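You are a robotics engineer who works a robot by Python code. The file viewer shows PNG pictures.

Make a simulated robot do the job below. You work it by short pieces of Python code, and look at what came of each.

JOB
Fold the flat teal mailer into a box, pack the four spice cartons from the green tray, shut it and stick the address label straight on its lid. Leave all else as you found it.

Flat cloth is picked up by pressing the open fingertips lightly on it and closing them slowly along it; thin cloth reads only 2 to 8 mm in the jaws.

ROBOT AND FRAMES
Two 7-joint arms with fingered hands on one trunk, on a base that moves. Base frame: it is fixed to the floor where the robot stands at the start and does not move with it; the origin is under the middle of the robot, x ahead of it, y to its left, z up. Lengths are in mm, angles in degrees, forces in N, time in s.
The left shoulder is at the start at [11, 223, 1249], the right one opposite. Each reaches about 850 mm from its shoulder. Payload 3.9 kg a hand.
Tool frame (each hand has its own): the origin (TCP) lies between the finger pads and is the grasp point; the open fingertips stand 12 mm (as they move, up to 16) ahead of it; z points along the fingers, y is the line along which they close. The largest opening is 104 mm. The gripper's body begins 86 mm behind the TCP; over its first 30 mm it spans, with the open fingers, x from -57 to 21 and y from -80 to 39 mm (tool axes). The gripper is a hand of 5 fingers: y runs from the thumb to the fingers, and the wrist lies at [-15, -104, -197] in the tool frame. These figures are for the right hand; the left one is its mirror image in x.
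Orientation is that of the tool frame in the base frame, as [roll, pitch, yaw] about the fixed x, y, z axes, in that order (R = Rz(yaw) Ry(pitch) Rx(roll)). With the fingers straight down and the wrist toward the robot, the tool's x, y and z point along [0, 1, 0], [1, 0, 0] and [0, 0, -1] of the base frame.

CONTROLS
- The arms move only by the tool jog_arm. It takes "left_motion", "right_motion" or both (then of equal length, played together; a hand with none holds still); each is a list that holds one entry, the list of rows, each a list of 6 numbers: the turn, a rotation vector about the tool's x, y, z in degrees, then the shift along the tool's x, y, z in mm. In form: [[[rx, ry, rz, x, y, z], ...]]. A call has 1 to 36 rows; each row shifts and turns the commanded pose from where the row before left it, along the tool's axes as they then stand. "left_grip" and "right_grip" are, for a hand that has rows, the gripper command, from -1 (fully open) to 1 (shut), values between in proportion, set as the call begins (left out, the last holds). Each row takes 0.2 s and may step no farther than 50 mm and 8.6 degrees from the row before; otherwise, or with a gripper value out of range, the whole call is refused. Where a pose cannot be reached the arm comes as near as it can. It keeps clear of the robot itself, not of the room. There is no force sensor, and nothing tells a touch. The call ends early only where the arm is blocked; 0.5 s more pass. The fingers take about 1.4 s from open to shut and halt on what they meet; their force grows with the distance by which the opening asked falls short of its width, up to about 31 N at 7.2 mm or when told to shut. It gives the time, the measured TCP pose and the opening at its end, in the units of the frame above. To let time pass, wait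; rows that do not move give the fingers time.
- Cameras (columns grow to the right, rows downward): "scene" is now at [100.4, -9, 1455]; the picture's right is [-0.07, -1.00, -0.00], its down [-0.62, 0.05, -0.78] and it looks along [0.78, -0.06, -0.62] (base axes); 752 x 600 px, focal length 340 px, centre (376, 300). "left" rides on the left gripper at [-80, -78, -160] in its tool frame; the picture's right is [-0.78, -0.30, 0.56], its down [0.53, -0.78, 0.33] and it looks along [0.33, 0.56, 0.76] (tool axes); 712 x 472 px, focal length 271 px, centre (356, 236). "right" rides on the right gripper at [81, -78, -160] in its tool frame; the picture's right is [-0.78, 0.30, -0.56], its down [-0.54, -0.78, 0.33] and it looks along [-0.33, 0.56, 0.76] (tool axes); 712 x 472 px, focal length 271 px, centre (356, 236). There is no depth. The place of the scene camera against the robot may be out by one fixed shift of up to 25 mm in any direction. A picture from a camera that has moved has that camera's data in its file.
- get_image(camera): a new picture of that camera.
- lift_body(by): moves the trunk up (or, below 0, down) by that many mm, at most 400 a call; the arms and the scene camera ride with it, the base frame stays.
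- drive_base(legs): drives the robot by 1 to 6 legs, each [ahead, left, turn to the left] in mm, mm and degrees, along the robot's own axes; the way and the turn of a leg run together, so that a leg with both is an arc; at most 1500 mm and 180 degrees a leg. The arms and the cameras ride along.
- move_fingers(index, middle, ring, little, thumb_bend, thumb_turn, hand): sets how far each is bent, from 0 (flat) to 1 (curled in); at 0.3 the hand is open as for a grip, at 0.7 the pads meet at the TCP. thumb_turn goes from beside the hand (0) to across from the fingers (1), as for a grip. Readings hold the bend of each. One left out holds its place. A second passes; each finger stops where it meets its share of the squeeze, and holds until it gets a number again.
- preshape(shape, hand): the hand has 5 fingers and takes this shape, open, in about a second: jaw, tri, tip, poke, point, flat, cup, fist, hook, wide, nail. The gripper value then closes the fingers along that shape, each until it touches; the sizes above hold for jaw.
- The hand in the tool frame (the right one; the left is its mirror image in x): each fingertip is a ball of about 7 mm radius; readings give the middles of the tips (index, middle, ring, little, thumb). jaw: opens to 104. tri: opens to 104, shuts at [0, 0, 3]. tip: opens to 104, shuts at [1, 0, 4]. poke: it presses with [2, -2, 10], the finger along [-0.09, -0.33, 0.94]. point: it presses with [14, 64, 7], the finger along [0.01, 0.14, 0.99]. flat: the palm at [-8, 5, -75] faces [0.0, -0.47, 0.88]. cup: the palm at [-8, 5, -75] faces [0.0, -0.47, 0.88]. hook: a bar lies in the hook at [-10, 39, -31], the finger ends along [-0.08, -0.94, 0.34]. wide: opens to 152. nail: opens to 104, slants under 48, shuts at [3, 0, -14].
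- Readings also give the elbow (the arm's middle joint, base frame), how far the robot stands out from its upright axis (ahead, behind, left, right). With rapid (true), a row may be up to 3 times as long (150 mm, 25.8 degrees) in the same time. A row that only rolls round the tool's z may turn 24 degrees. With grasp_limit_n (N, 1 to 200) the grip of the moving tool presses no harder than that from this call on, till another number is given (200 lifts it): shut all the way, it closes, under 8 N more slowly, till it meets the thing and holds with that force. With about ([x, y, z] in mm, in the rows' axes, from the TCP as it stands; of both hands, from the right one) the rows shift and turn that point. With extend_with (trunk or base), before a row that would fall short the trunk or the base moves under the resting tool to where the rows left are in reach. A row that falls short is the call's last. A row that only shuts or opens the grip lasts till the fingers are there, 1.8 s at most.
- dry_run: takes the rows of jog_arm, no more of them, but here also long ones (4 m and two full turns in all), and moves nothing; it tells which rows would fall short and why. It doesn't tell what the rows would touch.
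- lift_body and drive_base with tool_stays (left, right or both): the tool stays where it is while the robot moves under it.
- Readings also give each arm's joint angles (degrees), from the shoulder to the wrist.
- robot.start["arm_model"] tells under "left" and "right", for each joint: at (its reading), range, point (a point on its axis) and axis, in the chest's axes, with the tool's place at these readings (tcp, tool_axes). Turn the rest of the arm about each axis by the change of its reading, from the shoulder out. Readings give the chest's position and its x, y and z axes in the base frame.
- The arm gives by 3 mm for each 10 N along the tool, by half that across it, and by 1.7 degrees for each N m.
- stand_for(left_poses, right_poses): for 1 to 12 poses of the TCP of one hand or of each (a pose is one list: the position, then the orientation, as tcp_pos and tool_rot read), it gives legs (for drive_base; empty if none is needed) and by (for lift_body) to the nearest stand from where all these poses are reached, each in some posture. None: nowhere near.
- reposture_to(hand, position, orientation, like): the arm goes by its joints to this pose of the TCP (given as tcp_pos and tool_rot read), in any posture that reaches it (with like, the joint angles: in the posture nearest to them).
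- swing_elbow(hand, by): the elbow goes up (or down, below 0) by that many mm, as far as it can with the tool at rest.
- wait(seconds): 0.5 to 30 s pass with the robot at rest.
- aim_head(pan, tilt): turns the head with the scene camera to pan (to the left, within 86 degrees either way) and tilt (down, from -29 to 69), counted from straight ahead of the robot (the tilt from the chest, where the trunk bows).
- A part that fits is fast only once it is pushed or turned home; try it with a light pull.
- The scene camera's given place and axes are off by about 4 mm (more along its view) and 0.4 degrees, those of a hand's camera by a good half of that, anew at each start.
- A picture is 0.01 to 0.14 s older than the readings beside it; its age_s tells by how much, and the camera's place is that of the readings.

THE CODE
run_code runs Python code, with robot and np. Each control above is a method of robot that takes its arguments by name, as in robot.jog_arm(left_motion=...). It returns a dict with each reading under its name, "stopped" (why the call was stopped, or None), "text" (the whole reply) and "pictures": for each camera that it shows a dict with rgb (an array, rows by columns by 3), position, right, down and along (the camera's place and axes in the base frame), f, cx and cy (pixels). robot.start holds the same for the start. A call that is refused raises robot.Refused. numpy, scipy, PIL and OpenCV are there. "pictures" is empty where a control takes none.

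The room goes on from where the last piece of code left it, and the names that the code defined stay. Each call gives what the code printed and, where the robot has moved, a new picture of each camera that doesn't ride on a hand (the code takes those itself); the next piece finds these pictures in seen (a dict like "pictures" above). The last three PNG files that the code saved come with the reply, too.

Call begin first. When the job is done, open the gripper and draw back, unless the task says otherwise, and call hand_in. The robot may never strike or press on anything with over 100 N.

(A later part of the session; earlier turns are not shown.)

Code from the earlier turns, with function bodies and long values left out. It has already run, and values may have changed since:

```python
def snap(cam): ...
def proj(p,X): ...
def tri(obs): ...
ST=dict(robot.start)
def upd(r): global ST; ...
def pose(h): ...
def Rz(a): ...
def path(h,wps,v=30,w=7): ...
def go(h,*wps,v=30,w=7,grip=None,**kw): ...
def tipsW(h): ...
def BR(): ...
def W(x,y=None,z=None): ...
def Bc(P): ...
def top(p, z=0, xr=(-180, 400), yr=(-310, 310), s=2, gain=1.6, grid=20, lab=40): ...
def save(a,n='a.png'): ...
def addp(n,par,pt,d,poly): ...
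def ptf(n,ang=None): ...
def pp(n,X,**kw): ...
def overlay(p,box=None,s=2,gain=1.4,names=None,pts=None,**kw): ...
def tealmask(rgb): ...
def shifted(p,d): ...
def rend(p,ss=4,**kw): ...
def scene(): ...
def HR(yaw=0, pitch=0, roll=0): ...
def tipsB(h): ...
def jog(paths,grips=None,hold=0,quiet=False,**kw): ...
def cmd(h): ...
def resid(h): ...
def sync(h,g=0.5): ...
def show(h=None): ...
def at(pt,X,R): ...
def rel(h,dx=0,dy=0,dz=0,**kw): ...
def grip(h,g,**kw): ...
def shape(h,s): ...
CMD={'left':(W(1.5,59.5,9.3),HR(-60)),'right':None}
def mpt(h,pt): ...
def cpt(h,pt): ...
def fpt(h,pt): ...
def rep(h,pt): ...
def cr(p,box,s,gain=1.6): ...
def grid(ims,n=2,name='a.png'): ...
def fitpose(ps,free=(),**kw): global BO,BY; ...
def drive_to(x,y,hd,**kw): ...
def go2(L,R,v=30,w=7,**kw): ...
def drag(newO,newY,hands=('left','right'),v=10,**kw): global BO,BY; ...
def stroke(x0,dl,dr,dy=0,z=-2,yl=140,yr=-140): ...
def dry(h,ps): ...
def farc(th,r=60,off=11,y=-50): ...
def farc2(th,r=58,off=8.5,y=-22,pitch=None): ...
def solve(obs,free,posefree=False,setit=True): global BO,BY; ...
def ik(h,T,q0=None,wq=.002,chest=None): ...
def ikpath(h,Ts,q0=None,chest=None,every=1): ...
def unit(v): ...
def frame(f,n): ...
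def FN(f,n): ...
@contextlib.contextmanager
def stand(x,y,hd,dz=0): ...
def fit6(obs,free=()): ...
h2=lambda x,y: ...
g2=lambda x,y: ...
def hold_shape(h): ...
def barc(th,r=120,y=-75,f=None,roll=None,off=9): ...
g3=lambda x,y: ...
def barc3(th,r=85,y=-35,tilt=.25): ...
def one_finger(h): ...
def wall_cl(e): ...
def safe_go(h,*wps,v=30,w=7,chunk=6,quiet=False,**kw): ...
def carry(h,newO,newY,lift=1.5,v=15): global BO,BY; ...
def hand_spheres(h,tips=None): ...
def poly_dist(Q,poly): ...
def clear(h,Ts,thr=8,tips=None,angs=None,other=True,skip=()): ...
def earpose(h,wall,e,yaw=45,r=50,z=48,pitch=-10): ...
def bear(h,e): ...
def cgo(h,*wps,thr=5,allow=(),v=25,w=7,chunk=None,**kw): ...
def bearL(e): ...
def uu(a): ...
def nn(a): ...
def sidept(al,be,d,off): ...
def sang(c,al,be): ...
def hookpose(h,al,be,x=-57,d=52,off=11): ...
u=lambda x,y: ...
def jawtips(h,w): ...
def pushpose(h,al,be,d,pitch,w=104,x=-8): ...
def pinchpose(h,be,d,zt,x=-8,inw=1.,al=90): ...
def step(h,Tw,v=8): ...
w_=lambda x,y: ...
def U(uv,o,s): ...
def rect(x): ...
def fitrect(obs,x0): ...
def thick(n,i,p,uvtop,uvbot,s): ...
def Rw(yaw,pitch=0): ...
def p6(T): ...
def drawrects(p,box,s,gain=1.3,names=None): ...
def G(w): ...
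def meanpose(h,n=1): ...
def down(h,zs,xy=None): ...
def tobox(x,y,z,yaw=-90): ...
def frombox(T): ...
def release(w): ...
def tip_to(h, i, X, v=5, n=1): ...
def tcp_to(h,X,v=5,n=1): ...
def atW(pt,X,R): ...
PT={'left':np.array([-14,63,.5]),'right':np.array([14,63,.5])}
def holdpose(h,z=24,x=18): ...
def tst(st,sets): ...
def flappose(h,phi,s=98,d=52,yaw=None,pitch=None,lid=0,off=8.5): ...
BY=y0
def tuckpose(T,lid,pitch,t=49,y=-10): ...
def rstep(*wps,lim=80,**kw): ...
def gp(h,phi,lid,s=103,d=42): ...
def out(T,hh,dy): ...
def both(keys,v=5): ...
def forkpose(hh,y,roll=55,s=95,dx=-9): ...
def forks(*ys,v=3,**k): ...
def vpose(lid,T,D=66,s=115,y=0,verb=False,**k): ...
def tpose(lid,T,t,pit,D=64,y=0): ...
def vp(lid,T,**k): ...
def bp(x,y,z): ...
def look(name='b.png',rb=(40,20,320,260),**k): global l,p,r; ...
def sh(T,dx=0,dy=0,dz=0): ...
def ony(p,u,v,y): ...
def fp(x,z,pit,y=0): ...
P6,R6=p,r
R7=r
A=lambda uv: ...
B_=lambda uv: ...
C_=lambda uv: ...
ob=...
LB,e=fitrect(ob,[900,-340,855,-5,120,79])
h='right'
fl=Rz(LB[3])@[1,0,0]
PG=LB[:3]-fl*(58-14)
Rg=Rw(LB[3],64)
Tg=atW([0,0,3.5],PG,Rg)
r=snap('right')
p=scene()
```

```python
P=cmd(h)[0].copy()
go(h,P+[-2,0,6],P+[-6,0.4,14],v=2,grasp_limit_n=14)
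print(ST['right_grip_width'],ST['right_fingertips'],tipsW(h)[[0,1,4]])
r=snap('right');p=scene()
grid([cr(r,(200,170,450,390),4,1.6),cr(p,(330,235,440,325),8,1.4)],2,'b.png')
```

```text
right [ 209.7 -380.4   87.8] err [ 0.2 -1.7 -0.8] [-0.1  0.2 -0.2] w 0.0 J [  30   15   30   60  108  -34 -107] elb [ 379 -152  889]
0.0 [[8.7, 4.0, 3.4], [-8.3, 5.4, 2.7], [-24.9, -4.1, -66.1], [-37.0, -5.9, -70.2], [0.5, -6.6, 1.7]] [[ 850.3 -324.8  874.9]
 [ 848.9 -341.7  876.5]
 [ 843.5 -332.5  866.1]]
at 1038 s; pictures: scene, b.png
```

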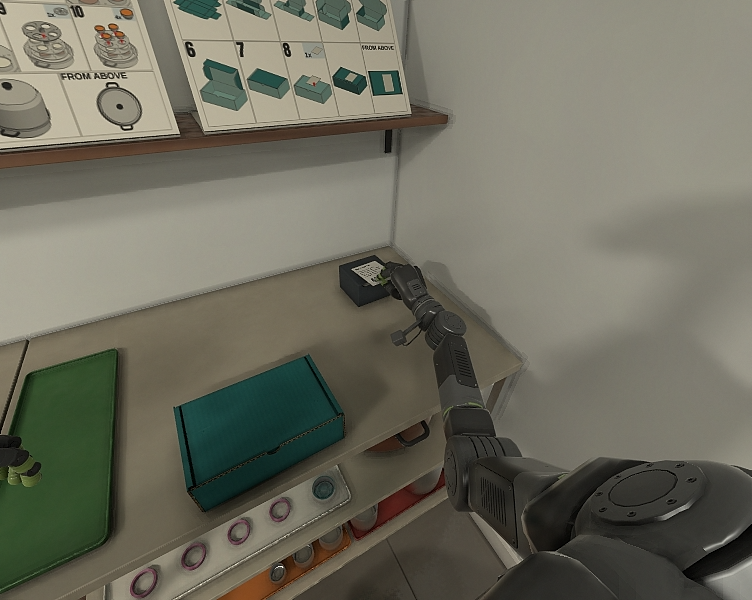

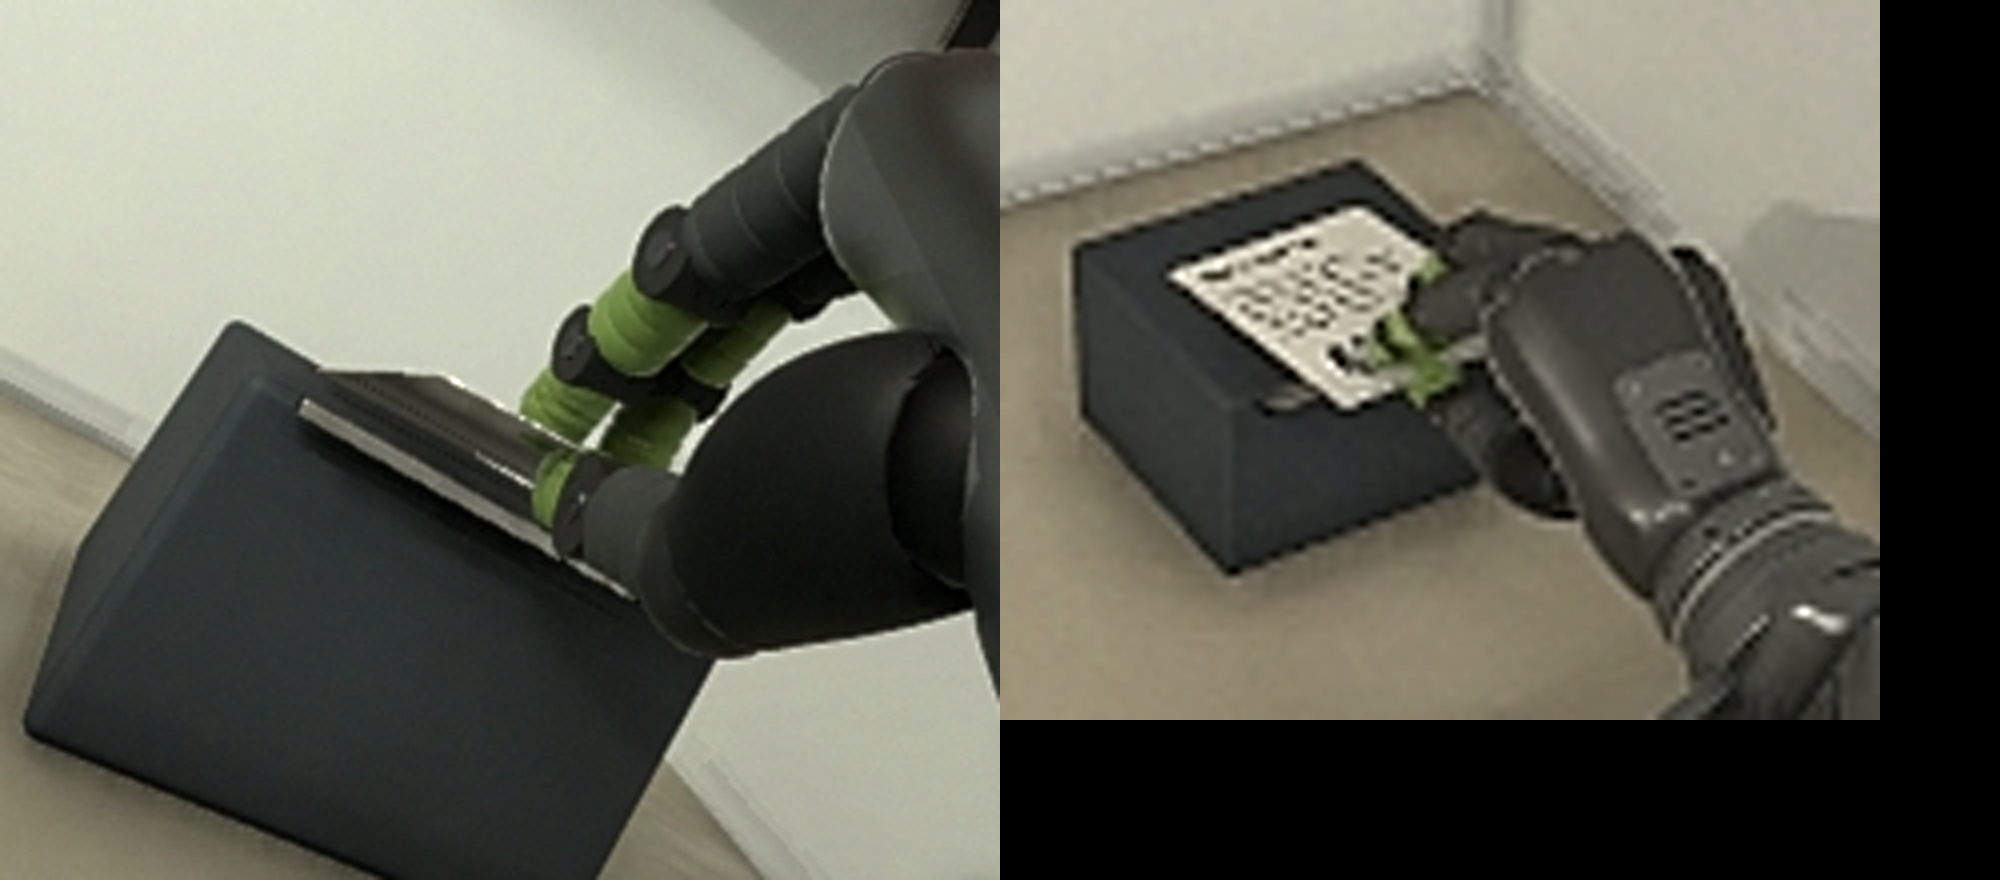

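```python
show()
pr=snap('right'); pl=snap('left'); ps=snap('scene')
save(pr['rgb'],'r.png'); save(pl['rgb'],'l.png'); save(ps['rgb'],'s.png')
print(tipsW('right'), ST['right_grip_width'])
```

```text
left [-63.6 263.1 190.6] err [-5.5  3.4  0.6] [-0.2 -0.1 -0.2] w 47.8 J [ 40  60 -29 133  67 -69  16] elb [ 384  669 1029]
right [ 209.7 -380.4   87.8] err [ 0.2 -1.7 -0.8] [-0.1  0.2 -0.2] w 0.0 J [  30   15   30   60  108  -34 -107] elb [ 379 -152  889]
[[ 850.3 -324.8  874.9]
 [ 848.9 -341.7  876.5]
 [ 781.9 -353.1  898.3]
 [ 776.5 -364.8  898.6]
 [ 843.5 -332.5  866.1]] 0.0
at 1038 s; pictures: r.png, l.png, s.png
```

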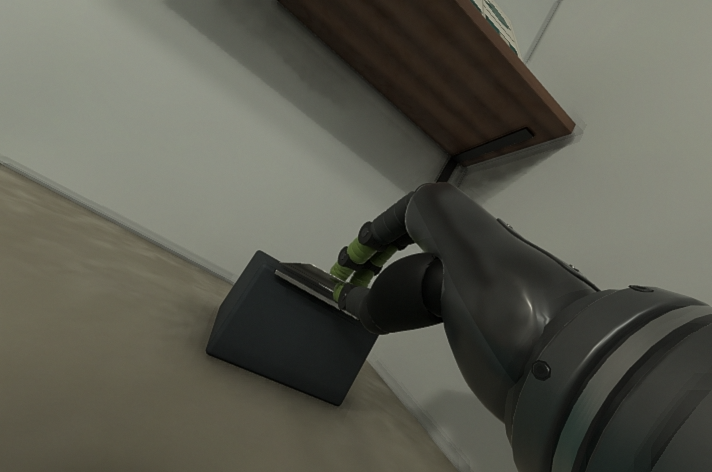

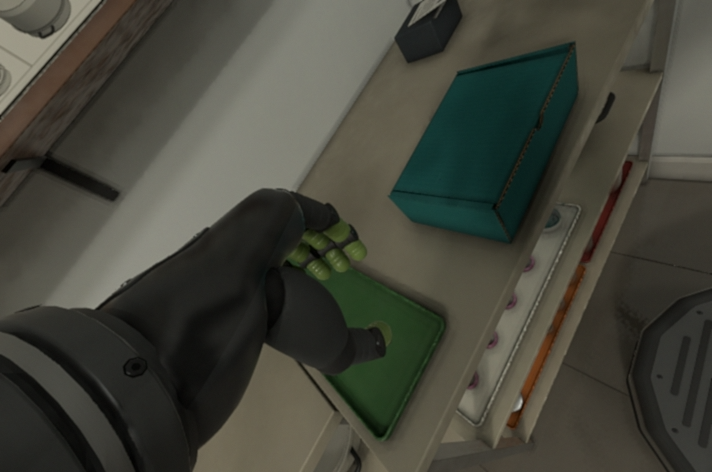

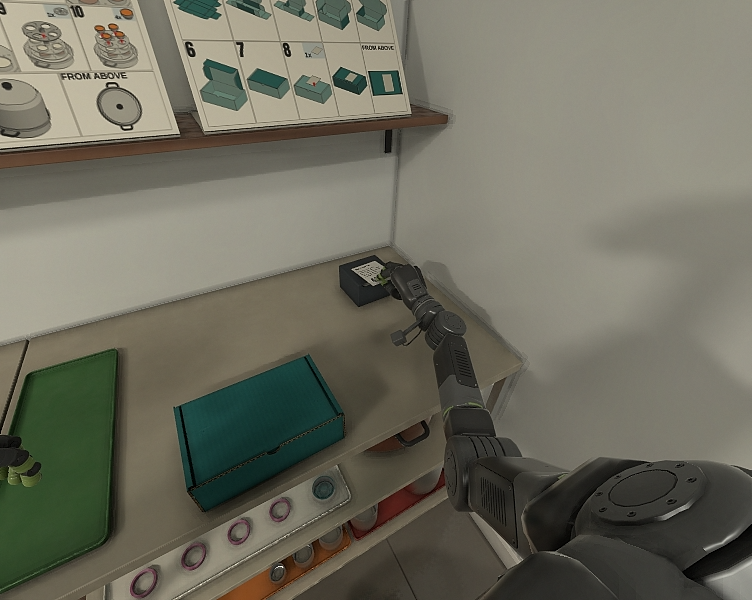

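```python
from PIL import Image
im=Image.fromarray(ps['rgb']).crop((270,30,420,130)).resize((1500,1000),Image.BICUBIC)
im.save('a.png')
```

```text
at 1038 s; pictures: a.png
```

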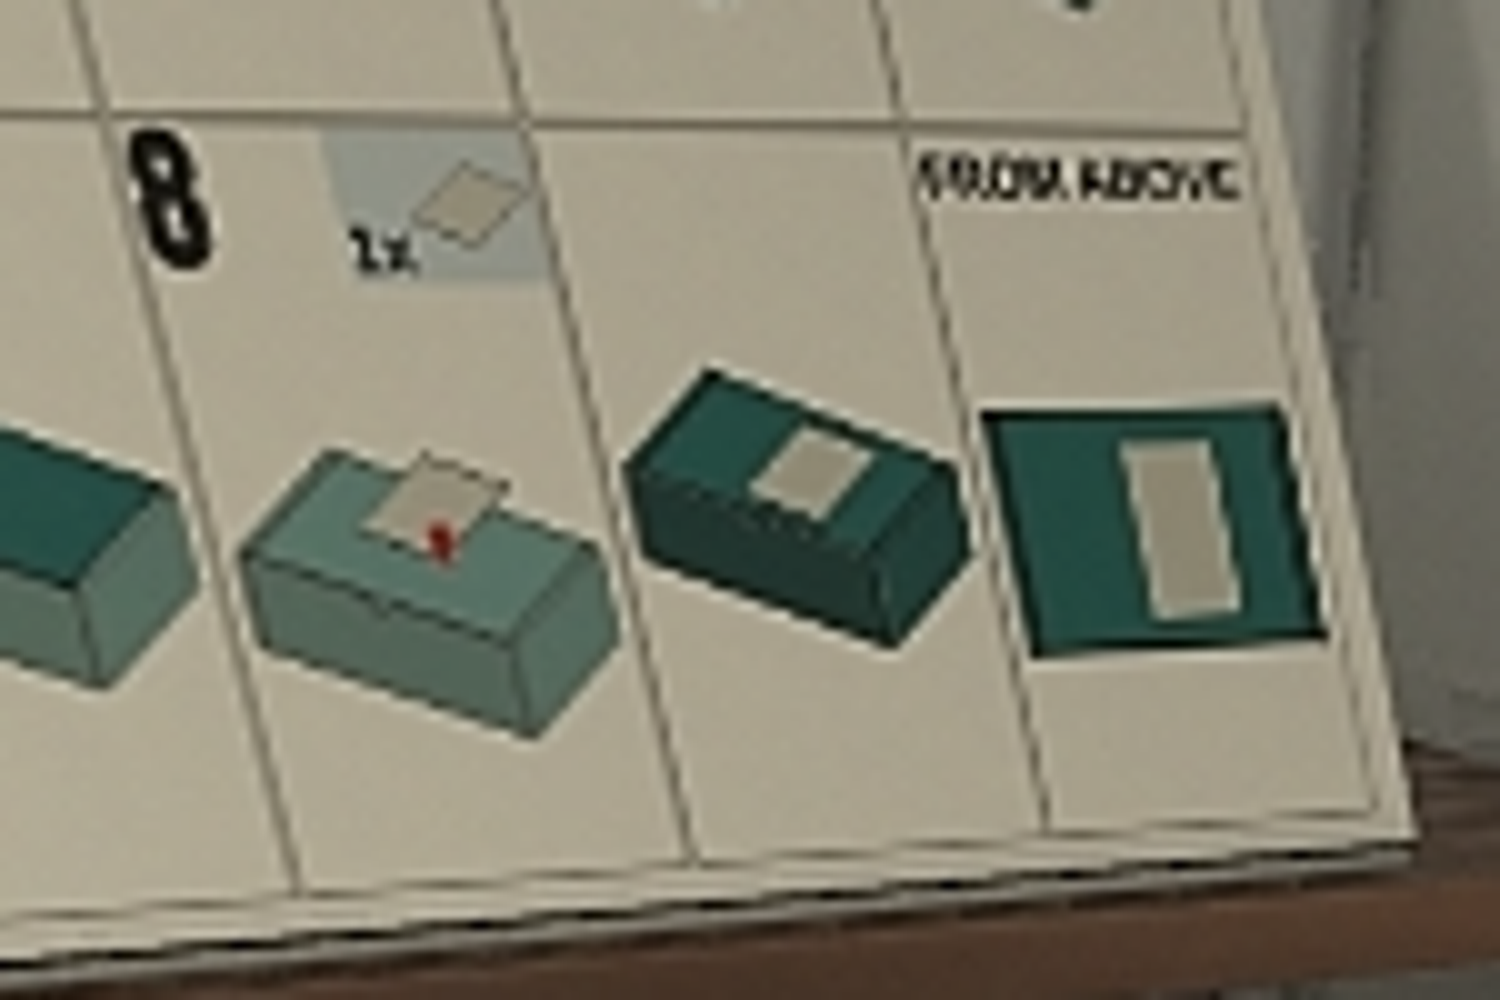

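```python
T=cmd('right'); print(T if not isinstance(T,tuple) else T)
print(pose('right'))
import dis
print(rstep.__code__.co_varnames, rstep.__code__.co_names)
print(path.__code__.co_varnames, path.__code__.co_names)
print(atW([0,0,0],[844,-334,898],Rw(-4.3,68)))
print(wall_cl(ST['right_elbow']))
```

```text
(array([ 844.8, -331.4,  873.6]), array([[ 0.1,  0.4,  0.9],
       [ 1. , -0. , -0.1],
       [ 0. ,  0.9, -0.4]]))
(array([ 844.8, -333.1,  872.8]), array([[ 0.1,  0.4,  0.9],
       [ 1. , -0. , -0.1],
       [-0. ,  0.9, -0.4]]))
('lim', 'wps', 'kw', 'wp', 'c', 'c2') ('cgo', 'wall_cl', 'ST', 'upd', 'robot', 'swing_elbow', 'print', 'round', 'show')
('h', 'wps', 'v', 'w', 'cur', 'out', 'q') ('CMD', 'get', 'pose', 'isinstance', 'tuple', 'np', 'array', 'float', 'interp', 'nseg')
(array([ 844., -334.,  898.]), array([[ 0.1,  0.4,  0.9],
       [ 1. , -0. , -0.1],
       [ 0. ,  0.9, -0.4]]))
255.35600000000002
at 1038 s; pictures: none, as the robot has not moved
```

```python
go('right',(np.array([843,-331.4,898.]),Rw(-4.3,68)),v=4,w=1)
pr=snap('right'); ps=snap('scene')
a=cr(pr,(220,190,420,340),4); b=cr(ps,(320,230,440,320),6.667)
grid([a,b],2)
print(tipsW('right'))
```

```text
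right [ 206.7 -380.1  110.7] err [-1.  -1.3 -2.3] [-0.1  0.5 -0.2] w 0.0 J [  30   14   32   62  110  -35 -108] elb [ 379 -146  885]
[[ 847.1 -324.6  897.9]
 [ 845.5 -342.1  899.1]
 [ 777.5 -352.5  917.3]
 [ 772.1 -364.2  917.2]
 [ 841.3 -331.8  888.9]]
at 1040 s; pictures: scene, a.png
```

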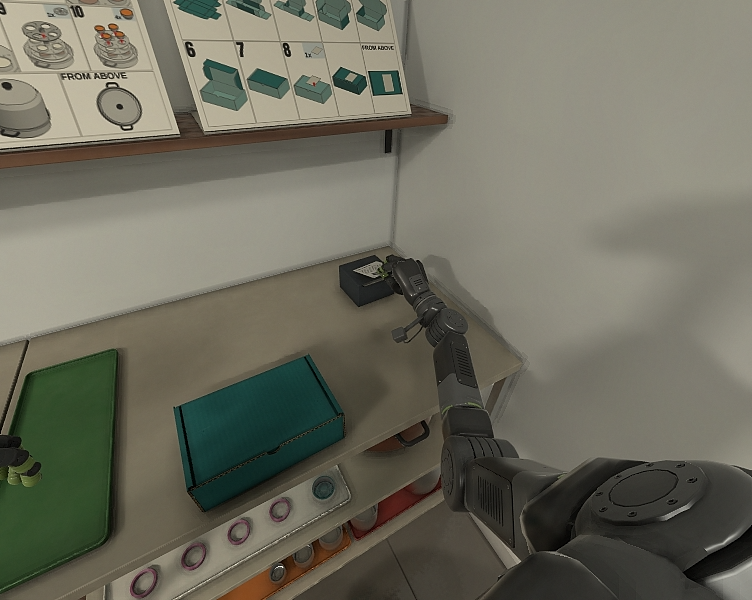

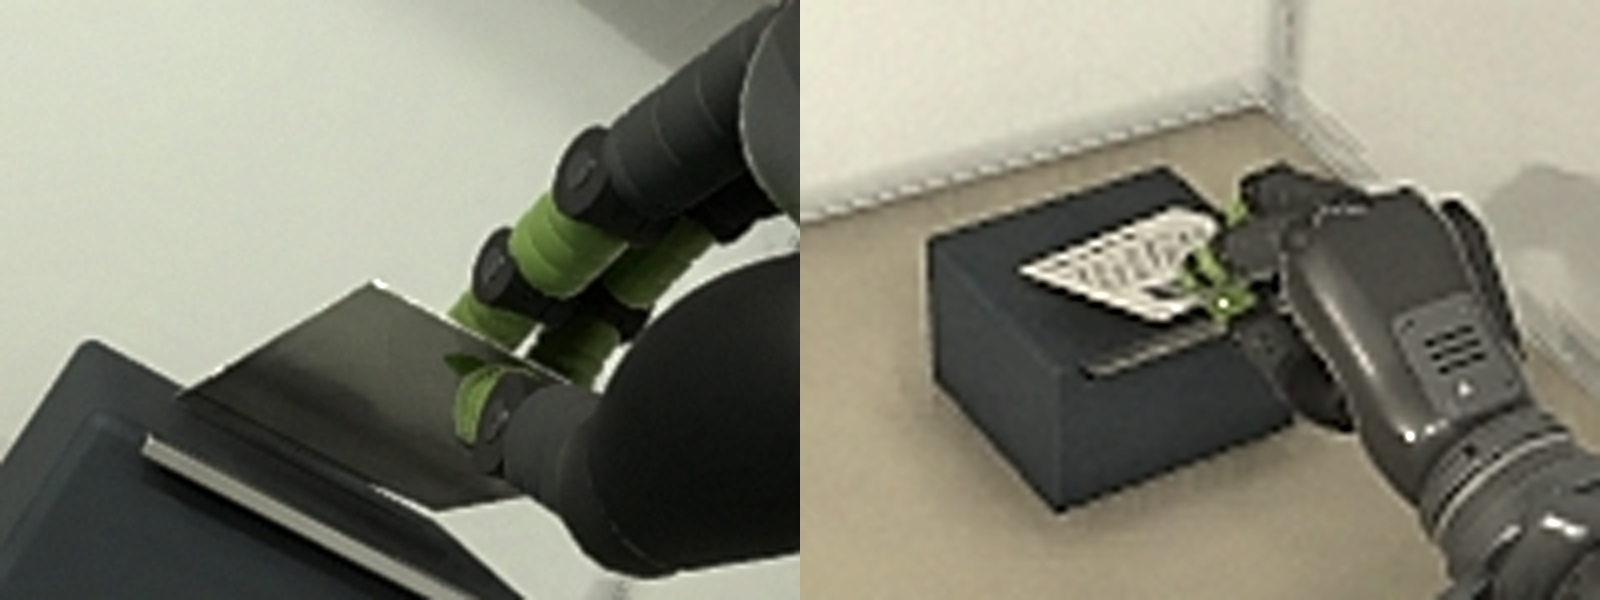

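```python
go('right',(np.array([842,-331.4,920.]),Rw(-4.3,74)),v=4,w=1)
pr=snap('right'); ps=snap('scene')
a=cr(pr,(220,190,420,340),4); b=cr(ps,(320,220,440,310),6.667)
grid([a,b],2)
print(tipsW('right'))
```

```text
right [ 206.8 -380.8  134.1] err [ 0.1 -1.9 -0.9] [-0.2 -0.  -0.2] w 0.0 J [  32   12   36   61  114  -41 -116] elb [ 389 -138  890]
[[ 846.9 -325.3  921.8]
 [ 845.1 -342.8  923. ]
 [ 775.5 -353.   933.5]
 [ 770.1 -364.7  932.9]
 [ 842.1 -332.5  912.3]]
at 1042 s; pictures: scene, a.png
```

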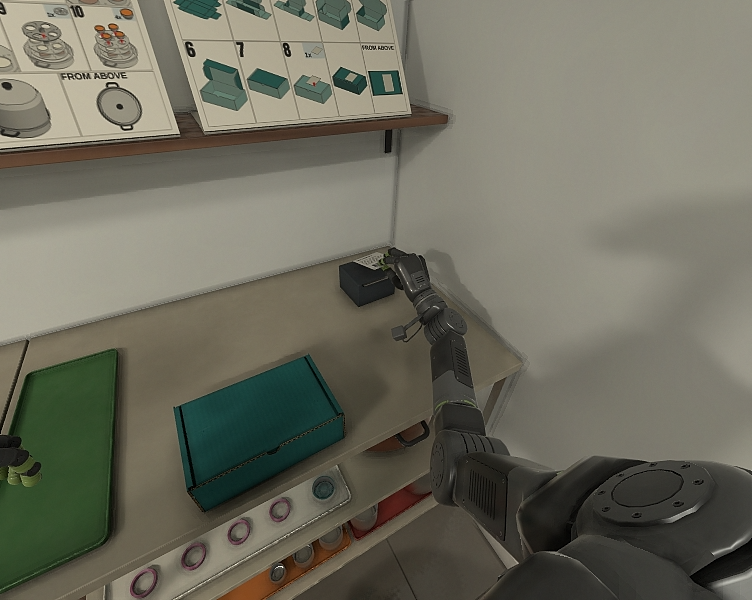

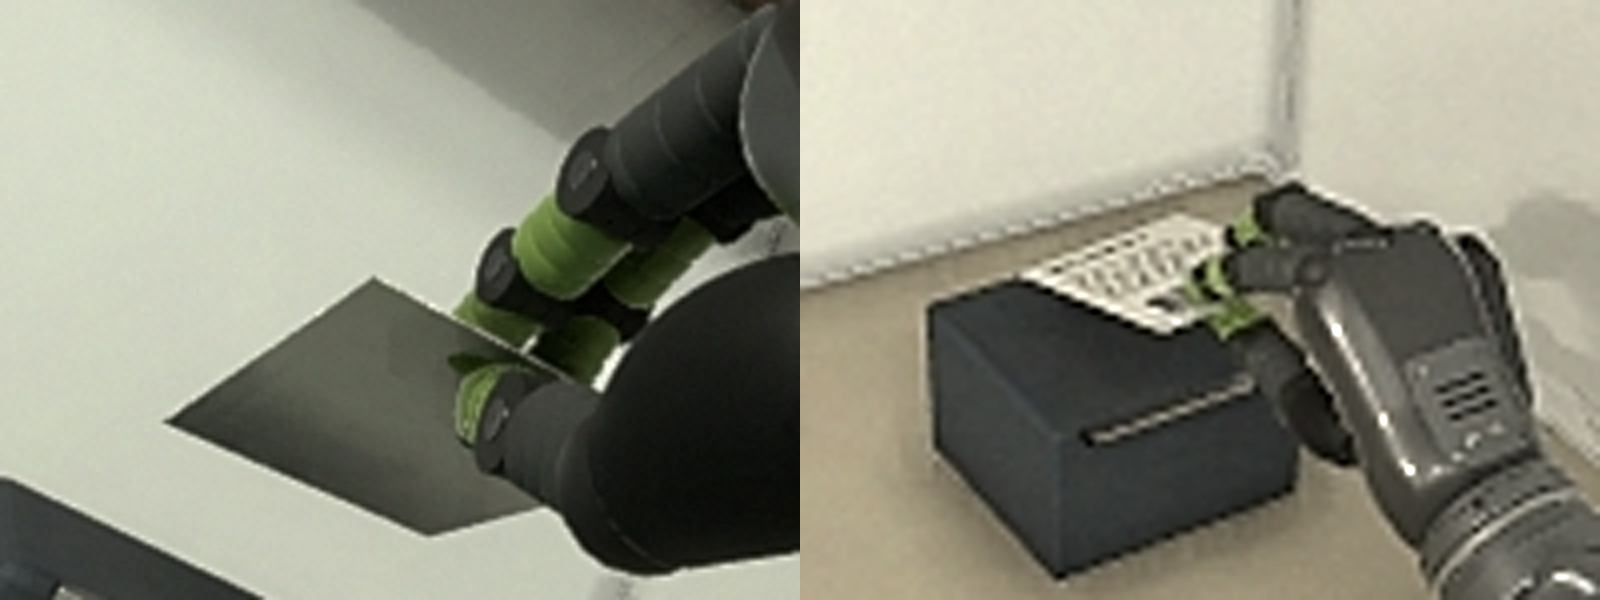

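```python
from scipy.optimize import least_squares
from scipy.spatial.transform import Rotation as Rot
LL,LW=115.9,76.2
# label frame: x along length (near->far), y to the left, z up; origin at centre
LC={'nl':[-LL/2,LW/2,0],'nr':[-LL/2,-LW/2,0],'fl':[LL/2,LW/2,0],'fr':[LL/2,-LW/2,0]}
def labfit(obs,x0,wts=None):
    def f(x):
        R=Rot.from_euler('xyz',x[3:6],degrees=True).as_matrix(); r=[]
        for i,(p,k,uv) in enumerate(obs):
            w=1 if wts is None else wts[i]
            r+=list(w*(np.array(proj(p,x[:3]+R@np.array(LC[k])))[:2]-np.array(uv)))
        return np.array(r)
    s=least_squares(f,x0); return s.x,f(s.x)
obs=[(pr,'nl',U((375,278),(220,190),4)),(pr,'fl',U((165,422),(220,190),4)),(pr,'fr',U((430,536),(220,190),4))]
obs2=[(ps,'fl',U((217,277),(320,220),6.667)),(ps,'fr',U((380,213),(320,220),6.667)),(ps,'nl',U((360,333),(320,220),6.667))]
x,r=labfit(obs,[890,-335,900,0,20,-4]); print(x,r)
x2,r=labfit(obs+obs2,[890,-335,900,0,20,-4],[1,1,1,.5,.5,.5]); print(x2,r)
def intool(x,h='right'):
    P,R=pose(h); Rl=Rot.from_euler('xyz',x[3:6],degrees=True).as_matrix()
    return R.T@(x[:3]-P),R.T@Rl
np.set_printoptions(precision=3,suppress=True)
print(intool(x)); print(intool(x2))
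np.set_printoptions(precision=1,suppress=True)
```

```text
[ 890.6 -340.6  906.2   -4.2   17.7   -5.4] [ 0. -0.  0.  0.  0. -0.]
[ 902.2 -344.5  907.3   -4.1   18.9   -5.5] [-0.4 -0.2  1.   0.4 -1.6 -0.6  2.1 -0.1  2.   0.2  2.2 -0.2]
(array([-3.408,  1.118, 50.784]), array([[-0.014,  0.998,  0.065],
       [-0.03 , -0.065,  0.997],
       [ 0.999,  0.012,  0.031]]))
(array([-6.363,  5.407, 61.87 ]), array([[-0.015,  0.998,  0.063],
       [-0.051, -0.063,  0.997],
       [ 0.999,  0.012,  0.052]]))
at 1042 s; pictures: none, as the robot has not moved
```

```python
LT=intool(x)
print(PT, ST['chest position'], ST['trunk travel left (down, up)'])
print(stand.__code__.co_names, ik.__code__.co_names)
TR=(W(-44,-18,103),Rw(BY,76))
print(TR[0])
for (bx,by_) in [(140,130),(140,180),(100,150),(180,160)]:
    ch=stand(bx,by_,-4.7)
    print(bx,by_,'R',ik('right',TR,chest=ch))
    for yaw,pit in [(-50,30),(-70,35),(-60,45)]:
        TL=at(PT if not isinstance(PT,dict) else PT['left'],[42,-18,85],HR(yaw,pit))
        print('   L',yaw,pit,ik('left',TL,chest=ch))
```

```text
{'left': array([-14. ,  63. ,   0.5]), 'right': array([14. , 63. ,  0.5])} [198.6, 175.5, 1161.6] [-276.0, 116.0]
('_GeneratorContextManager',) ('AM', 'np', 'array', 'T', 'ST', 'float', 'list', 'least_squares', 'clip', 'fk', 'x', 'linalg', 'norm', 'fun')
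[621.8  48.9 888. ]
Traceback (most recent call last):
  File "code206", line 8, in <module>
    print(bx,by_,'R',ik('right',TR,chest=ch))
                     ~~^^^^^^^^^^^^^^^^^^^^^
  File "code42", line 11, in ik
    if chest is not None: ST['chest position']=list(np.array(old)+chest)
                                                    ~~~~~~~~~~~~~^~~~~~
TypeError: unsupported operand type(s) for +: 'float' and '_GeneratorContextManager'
at 1042 s; pictures: none, as the robot has not moved
```

```python
print(ST['chest position'])
for (bx,by_) in [(140,130),(140,180),(100,150),(180,160)]:
    with stand(bx,by_,-4.7):
        print(bx,by_,'R',ik('right',TR))
        for yaw,pit in [(-50,30),(-70,35),(-60,45)]:
            TL=at(PT['left'],[42,-18,85],HR(yaw,pit))
            print('   L',yaw,pit,ik('left',TL))
print(ST['chest position'])
```

```text
[198.6, 175.5, 1161.6]
140 130 R (array([ -11.3,  -20. ,   -7.7,  102.6,  148. ,  -21.6, -169. ]), 7.174189663287362, array([101.6,  23.4, 857.8]))
   L -50 30 (array([ 37.6,  27.1, -46.5,  93.1,  55.2, -33.1, -13.2]), 0.00043517677895137477, array([376.9, 470.1, 923.2]))
   L -70 35 (array([ 38.4,  14.7, -27. ,  70.6,  88.8, -56.2, -66.7]), 0.0010859060686998873, array([390.4, 406.8, 911. ]))
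   L -60 45 (array([ 27.6,  11.9, -21.3,  77. ,  90.8, -44.7, -72.1]), 0.0012490159296087821, array([341.1, 396.7, 875.6]))
140 180 R (array([ -10.9,  -20. ,   -2.6,  103.3,  149.7,  -23.3, -169. ]), 2.2434669423228435, array([103.4,  71.6, 856.9]))
   L -50 30 (array([ 39.5,  20.2, -48.8,  89.7,  46.9, -33.8,  -7.4]), 0.00033934421256196374, array([389.6, 481.1, 917.3]))
   L -70 35 (array([ 40.6,  10. , -30.8,  67.9,  86. , -52.1, -64.7]), 0.0011406082435400377, array([400.1, 428.4, 914.3]))
   L -60 45 (array([ 62.4,  27.3, -91.1,  74.3,  34.2,  15.4,  30.6]), 0.0016870042762281083, array([ 453.5,  509.9, 1007.8]))
100 150 R (array([  -3.8,  -20. ,   -3.8,   96.8,  149. ,  -21.2, -169. ]), 5.527326957508818, array([101.4,  38.8, 852.7]))
   L -50 30 (array([ 42.8,  21.2, -46.7,  81.9,  60.7, -32.7, -20.6]), 0.000627806597842399, array([362.8, 456.1, 930.9]))
   L -70 35 (array([ 45.8,   8.2, -25. ,  55.6,  88.6, -58. , -73.5]), 0.0014071089141386923, array([382.3, 388. , 934.6]))
   L -60 45 (array([ 34.9,   6.3, -19.5,  64.2,  91.2, -46.7, -77.8]), 0.001399458823575928, array([335.7, 382.8, 893.7]))
180 160 R (array([ -18.6,  -20. ,   -6.1,  108.5,  148.8,  -24.7, -169. ]), 3.9984936965260713, array([103.4,  56.1, 867.3]))
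   L -50 30 (array([ 33.5,  24.7, -47.1, 100.1,  41.9, -35.8,  -2.7]), 0.0002813883465462076, array([401. , 488.6, 905.9]))
   L -70 35 (array([ 34.5,  16.6, -32.7,  80.8,  85.5, -49.9, -58.8]), 0.0009803007700939278, array([412. , 446.8, 899.3]))
   L -60 45 (array([ 23.9,  14.1, -28.5,  85.6,  87.1, -36.9, -65.1]), 0.0013008277868920106, array([361.6, 438.4, 867.8]))
[np.float64(198.6), np.float64(175.5), np.float64(1161.6)]
at 1042 s; pictures: none, as the robot has not moved
```

```python
AMr=robot.start['arm_model']['right']
print(type(AMr), AMr.keys() if hasattr(AMr,'keys') else '')
try:
    rng={h:np.array([j['range'] for j in robot.start['arm_model'][h]['joints']]) for h in ['left','right']}
except Exception as e:
    print(e); print(AMr)
print(rng)
def marg(h,q): return float(np.min(np.minimum(q-rng[h][:,0],rng[h][:,1]-q)))
for dz in [0,-80]:
  for (bx,by_,hd) in [(140,230,-4.7),(140,280,-4.7),(100,260,-10),(60,220,-5),(140,300,-20),(60,260,-15),(30,200,-5)]:
    with stand(bx,by_,hd,dz):
        q,e,el=ik('right',TR)
        TL=at(PT['left'],[42,-18,85],HR(-55,32))
        ql,e2,el2=ik('left',TL)
        print(dz,bx,by_,hd,'R',q,round(e,1),el,round(marg('right',q)),'| L',ql,round(e2,1),round(marg('left',ql)))
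```

```text
<class 'dict'> dict_keys(['at', 'range', 'point', 'axis', 'slides', 'tcp', 'tool_axes'])
'joints'
{'at': [19.36, 24.02, 11.66, 119.82, 27.05, -103.86, 2.51], 'range': [[-66.0, 170.0], [-23.0, 147.0], [-147.0, 147.0], [2.0, 144.0], [-164.0, 164.0], [-115.0, 115.0], [-172.0, 172.0]], 'point': [[38.3, -152.6, 0.7], [38.3, -222.1, 0.8], [68.1, -262.2, -83.8], [155.8, -359.4, -273.2], [230.6, -364.2, -208.8], [359.4, -355.3, -48.8], [392.7, -355.4, -92.5]], 'axis': [[0.0, -1.0, 0.0007], [-0.943, -0.0002, -0.3328], [0.304, -0.4077, -0.861], [-0.3233, -0.8943, 0.3093], [0.6263, 0.0429, 0.7784], [0.0347, -0.999, 0.027], [0.6061, -0.0005, -0.7954]], 'slides': [False, False, False, False, False, False, False], 'tcp': [464.9, -340.5, -245.4], 'tool_axes': [[0.0, 1.0, -0.0005], [1.0, 0.0, 0.0054], [0.0054, -0.0005, -1.0]]}
Traceback (most recent call last):
  File "code208", line 7, in <module>
    print(rng)
          ^^^
NameError: name 'rng' is not defined
at 1042 s; pictures: none, as the robot has not moved
```

```python
rng={h_:np.array(robot.start['arm_model'][h_]['range']) for h_ in ['left','right']}
def marg(h,q): return float(np.min(np.minimum(q-rng[h][:,0],rng[h][:,1]-q)))
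for dz in [0,-80,60]:
  for (bx,by_,hd) in [(140,230,-4.7),(140,280,-4.7),(100,260,-10),(60,220,-5),(140,300,-20),(60,260,-15),(30,200,-5)]:
    with stand(bx,by_,hd,dz):
        q,e,el=ik('right',TR)
        TL=at(PT['left'],[42,-18,85],HR(-55,32))
        ql,e2,el2=ik('left',TL)
        print(dz,bx,by_,hd,'R',q,round(e,1),el,round(marg('right',q)),'| L',ql,round(e2,1),round(marg('left',ql)))
```

```text
0 140 230 -4.7 R [  -9.6  -20.     4.7  104.4  141.2  -25.  -157.6] 0.0 [109.9 118.7 854.9] 3 | L [ 43.2  14.  -51.6  80.7  55.9 -30.2 -18.1] 0.0 37
0 140 280 -4.7 R [  -6.8  -20.    14.2  105.   126.7  -28.8 -139.5] 0.0 [123.9 164.4 852. ] 3 | L [ 45.5   6.9 -53.7  74.4  50.4 -28.9 -14.2] 0.0 30
0 100 260 -10 R [   1.   -20.     7.1   94.9  130.9  -26.3 -147.6] 0.0 [115.6 141.1 851.2] 3 | L [ 46.3  13.1 -49.3  72.4  59.1 -28.3 -21.3] 0.0 36
0 60 220 -5 R [   4.8  -20.     6.    90.1  146.   -23.7 -164.8] 0.0 [106.4 101.5 852.7] 3 | L [ 49.    5.1 -39.9  57.9  74.2 -35.  -47.2] 0.0 28
0 140 300 -20 R [   0.3  -20.     5.3   94.9  118.5  -31.2 -133.5] 0.0 [131.6 182.  851.3] 3 | L [ 36.9  19.3 -43.6  87.7  35.1 -31.8   1.4] 0.0 42
0 60 260 -15 R [  10.1  -20.     3.7   82.8  135.6  -26.2 -153.6] 0.0 [112.5 128.7 857.1] 3 | L [ 47.3  15.5 -44.   66.9  66.4 -28.6 -29.8] 0.0 38
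0 30 200 -5 R [  10.   -20.     5.1   83.8  149.4  -23.6 -169. ] 1.4 [103.9  79.3 856.8] 3 | L [ 52.1   2.4 -32.7  48.   78.7 -39.1 -58.9] 0.0 25
-80 140 230 -4.7 R [  -8.6  -20.     0.2  118.   112.3  -12.3 -129.3] 0.0 [115.5 119.7 774.6] 3 | L [ 48.4  14.8 -48.9  88.8  51.4 -40.1  -7.7] 0.0 38
-80 140 280 -4.7 R [  -5.6  -20.    10.3  118.7   97.2  -19.4 -109.3] 0.0 [130.7 165.  771.7] 3 | L [ 50.6   7.7 -51.1  82.8  46.1 -39.1  -4.6] 0.0 31
-80 100 260 -10 R [   2.1  -20.     2.7  108.1  101.   -15.4 -116.9] 0.0 [122.1 141.5 772. ] 3 | L [ 51.3  14.6 -47.1  80.9  53.1 -37.8  -9.7] 0.0 38
-80 60 220 -5 R [   5.8  -20.     1.5  103.4  122.6  -10.  -141.3] 0.0 [112.1 102.5 773.9] 3 | L [ 55.    9.1 -43.3  67.5  67.7 -39.5 -29.9] 0.0 32
-80 140 300 -20 R [   1.4  -18.9    0.   108.2   93.3  -21.4 -105.8] 0.0 [135.9 176.1 770.1] 4 | L [ 43.3  21.1 -42.7  95.7  35.3 -42.5   8.1] 0.0 44
-80 60 260 -15 R [  10.9  -20.    -0.9   96.1  110.2  -14.1 -126.7] 0.0 [117.  129.  778.5] 3 | L [ 52.6  18.2 -43.7  75.7  58.9 -36.6 -15.4] 0.0 41
-80 30 200 -5 R [ 14.4  -0.  -19.8  96.5  74.2  19.9 -77.1] 0.0 [120.6 -26.1 763.4] 23 | L [ 57.    7.2 -38.2  58.9  73.4 -42.1 -40.7] 0.0 30
60 140 230 -4.7 R [  -7.8  -20.     8.8   92.1  147.2  -35.6 -164.3] 0.0 [119.3 116.5 913.1] 3 | L [ 40.   11.7 -52.3  71.8  65.8 -23.7 -33.1] 0.0 35
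60 140 280 -4.7 R [  -5.   -20.    18.3   92.7  135.5  -38.5 -149.9] 0.0 [133.1 162.3 910.7] 3 | L [ 43.3   5.1 -56.   65.   61.1 -20.8 -27.9] 0.0 28
60 100 260 -10 R [   2.8  -20.    11.6   82.4  138.6  -36.7 -157.1] 0.0 [124.6 138.1 911.2] 3 | L [ 42.4   9.3 -46.9  62.8  70.3 -23.7 -40. ] 0.0 32
60 60 220 -5 R [   6.7  -20.    10.8   77.6  148.9  -35.  -169. ] 0.3 [116.   99.1 913.3] 3 | L [ 46.   -0.6 -31.9  46.   80.3 -34.7 -66.7] 0.0 22
60 140 300 -20 R [   2.1  -20.     9.8   82.4  127.9  -40.4 -145.4] 0.0 [139.9 177.5 911.2] 3 | L [ 34.3  17.7 -45.6  79.2  38.5 -22.6  -5.1] 0.0 41
60 60 260 -15 R [  12.2  -20.     8.6   69.6  141.5  -37.3 -161.9] 0.0 [122.9 124.2 918.9] 3 | L [ 43.    9.8 -37.5  56.6  76.1 -26.9 -50.7] 0.0 33
60 30 200 -5 R [  12.   -20.    11.    71.2  148.   -35.2 -169. ] 2.7 [114.5  76.5 918.4] 3 | L [ 51.7  -3.5 -23.1  32.6  83.8 -39.2 -79.5] 0.0 19
at 1042 s; pictures: none, as the robot has not moved
```

```python
for dz in [0,50]:
  for (bx,by_,hd) in [(140,180,-4.7),(120,230,-6),(100,260,-8),(80,200,-5)]:
    with stand(bx,by_,hd,dz):
        for q0 in ([10,15,-10,100,10,25,-10],[10,40,-40,100,-20,35,20]):
            q,e,el=ik('right',TR,q0=np.array(q0,float))
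            print(dz,bx,by_,hd,'R',q,round(e,1),el,round(marg('right',q)))
        TL=at(PT['left'],[42,-18,85],HR(-55,32))
        ql,e2,el2=ik('left',TL)
        print('      L',ql,round(e2,1),round(marg('left',ql)))
```

```text
0 140 180 -4.7 R [ -9.7 -11.2 -11.6 102.3   7.8  22.6 -23. ] 0.0 [102.9  26.5 843.3] 12
0 140 180 -4.7 R [-10.7 -17.7  -6.1 102.3 -14.1  23.   -4.8] 0.0 [102.4  60.4 853. ] 5
      L [ 40.5  20.4 -48.2  85.3  62.9 -31.6 -24.1] 0.0 43
0 120 230 -6 R [ -4.9  -5.6  -8.8 100.5  10.   20.2 -18. ] 0.0 [101.8  41.8 835. ] 17
0 120 230 -6 R [ -5.6 -11.7  -3.2 100.5 -13.   20.4   1.1] 0.0 [102.6  74.6 840.4] 11
      L [ 44.5  13.8 -50.   76.9  60.2 -29.9 -22.7] 0.0 37
0 100 260 -8 R [  0.3  -2.2  -8.7  96.3  11.3  19.5 -15. ] 0.0 [101.7  49.5 832.7] 21
0 100 260 -8 R [ -0.3  -8.1  -2.9  96.3 -12.   19.5   4.1] 0.0 [103.1  81.1 835.7] 15
      L [ 47.1  10.4 -49.6  70.   61.  -28.6 -24.5] 0.0 33
0 80 200 -5 R [  1.2 -10.1  -8.5  93.2   9.   21.2 -20.9] 0.0 [102.2  33.9 838. ] 13
0 80 200 -5 R [  0.6 -16.1  -2.5  93.2 -13.2  21.4  -3.1] 0.0 [102.2  65.  845.3] 7
      L [ 46.   10.7 -42.2  67.1  72.3 -34.6 -41. ] 0.0 34
50 140 180 -4.7 R [ -8.2  -8.8 -12.1  92.2   9.7  31.9 -22.2] 0.0 [109.4  12.3 889.6] 14
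50 140 180 -4.7 R [ -9.2 -15.2  -5.6  92.2  -7.8  31.7  -8.9] 0.0 [108.4  46.1 897.6] 8
      L [ 37.   17.7 -47.3  78.2  69.9 -27.8 -37. ] 0.0 41
50 120 230 -6 R [ -3.9  -3.6 -10.   90.4  11.4  29.8 -17.4] 0.0 [106.5  30.1 883.6] 19
50 120 230 -6 R [-4.6 -9.8 -3.2 90.4 -6.9 29.5 -3.5] 0.0 [106.7  63.6 888. ] 13
      L [ 41.2  11.2 -49.   69.4  68.3 -25.8 -36.4] 0.0 34
50 100 260 -8 R [  1.2  -0.6 -10.2  86.1  12.3  29.1 -14.2] 0.0 [105.7  40.1 882.5] 22
50 100 260 -8 R [ 0.5 -6.6 -3.3 86.1 -6.1 28.8 -0.7] 0.0 [106.6  72.2 884.6] 16
      L [ 43.7   7.2 -47.2  62.   69.8 -25.2 -40. ] 0.0 30
50 80 200 -5 R [  2.4  -7.8  -9.7  82.9  10.7  30.7 -20.1] 0.0 [107.7  20.8 886.2] 15
50 80 200 -5 R [  1.8 -13.6  -2.7  82.9  -6.6  30.5  -7.7] 0.0 [107.2  51.1 892. ] 9
      L [ 42.5   6.4 -37.4  58.8  77.6 -33.7 -55.7] 0.0 29
at 1042 s; pictures: none, as the robot has not moved
```

```python
go('right',(np.array([820,-320,960.]),Rw(-4.3,72)),(np.array([760,-270,1000.]),Rw(-4.3,70)),v=15,w=3)
pr=snap('right'); a=cr(pr,(220,190,420,340),4)
drive_to(100,260,-8)
CMD['left']=None; CMD['right']=None
show(); print(ST['robot x, y, heading'])
upd(robot.aim_head(pan=-20,tilt=42))
pr=snap('right'); b=cr(pr,(220,190,420,340),4)
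grid([a,b],2)
```

```text
right [ 120.8 -324.4  213.1] err [ 0.8  0.1 -1.9] [ 0.1 -0.3 -0. ] w 0.0 J [  9  22  18 102  83 -13 -58] elb [ 272 -184  864]
[99.2, 258.2, -8.3] [585.0, 381.0, 579.0, 478.0]
left [-167.9  300.1  192.3] err [0. 0. 0.] [0. 0. 0.] w 47.8 J [ 40  60 -29 133  67 -69  16] elb [ 314  735 1032]
right [ -39.  -301.3  213.5] err [0. 0. 0.] [0. 0. 0.] w 0.0 J [  9  22  18 102  80 -13 -55] elb [ 122 -102  864]
[99.2, 258.2, -8.3]
at 1047 s; pictures: scene, a.png
```

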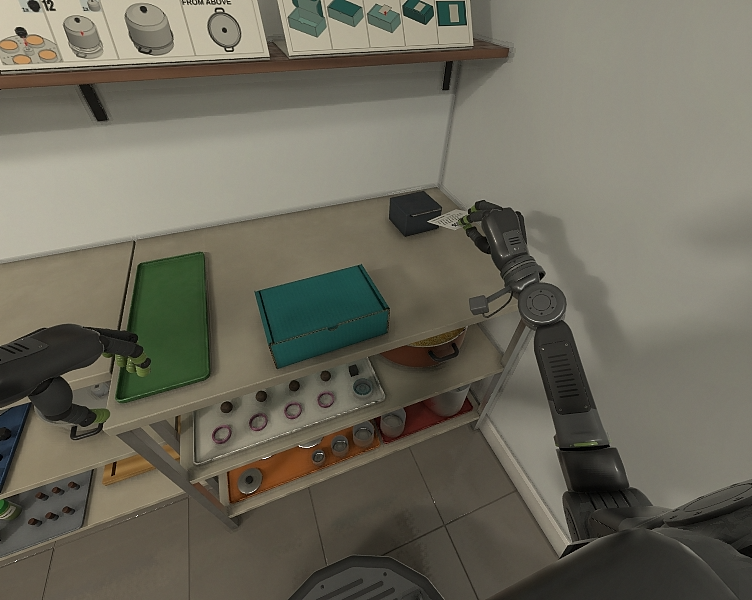

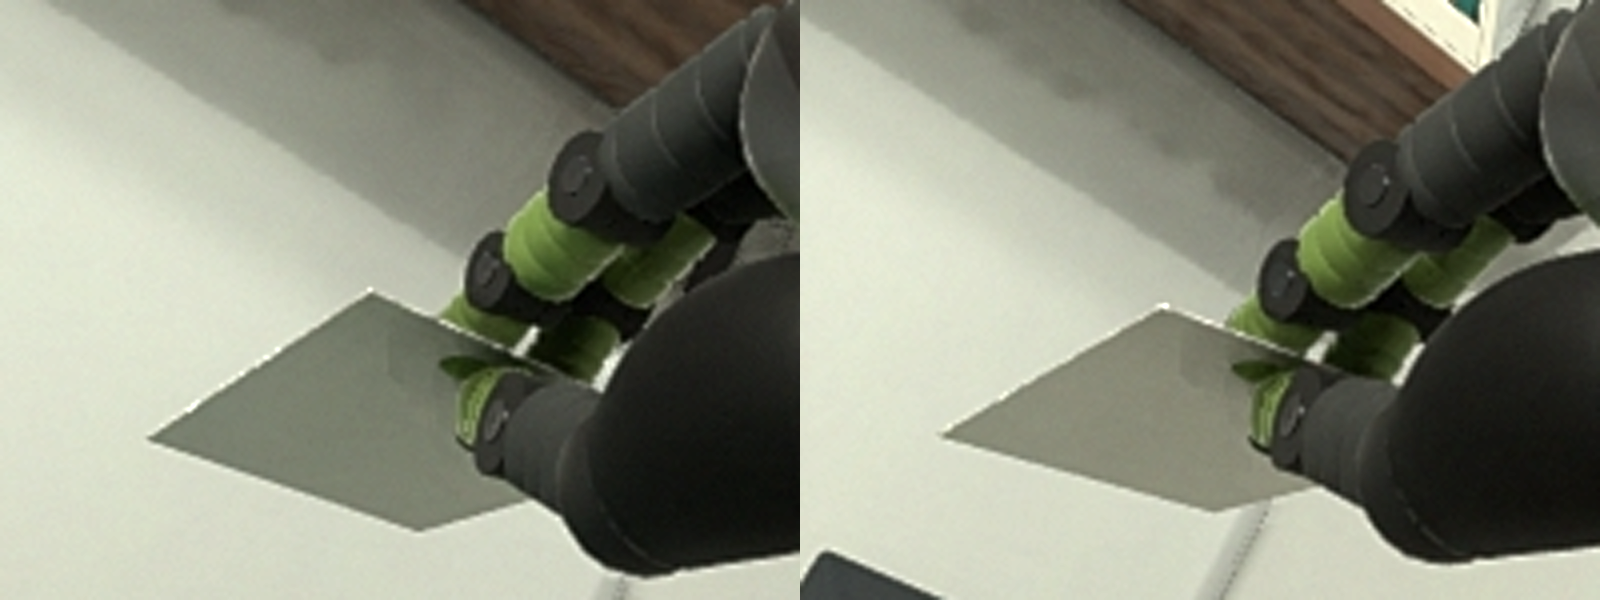

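```python
print(np.array(ST['right_fingertips']), ST['right_bend'], ST['right_grip_width'])
def labcorn(p,c,o=(220,190),s=4,x0=None,pr_=True):
    obs=[(p,k,U(v,o,s)) for k,v in c.items()]
    P,R=pose('right')
    x0=np.r_[P+R@np.array([0,0,50]),0,20,-4] if x0 is None else x0
    x,r=labfit(obs,x0)
    t,Rt=intool(x)
    if pr_: print('label',x,'tool c',t,'len axis',np.round(Rt[:,0],3),'wid axis',np.round(Rt[:,1],3))
    return x
x=labcorn(pr,{'nl':(363,305),'fl':(141,436),'fr':(415,511)})
save(cr(pr,(240,210,400,340),9),'a.png')
save(cr(seen['scene'],(410,180,530,270),10),'b.png')
```

```text
[[ 10.8   0.9   3.5]
 [ -8.9   5.7   3.4]
 [-24.9  -4.1 -66.1]
 [-37.   -5.9 -70.2]
 [  1.1  -7.3   3.3]] [0.71, 0.71, 1.0, 1.0, 0.7, 1.0] 0.0
label [ 655.1 -243.2  981.3  -11.5   22.4   -8.5] tool c [-0.7  1.9 55.3] len axis [ 0. -0.  1.] wid axis [ 1.  -0.2 -0. ]
at 1047 s; pictures: a.png, b.png
```

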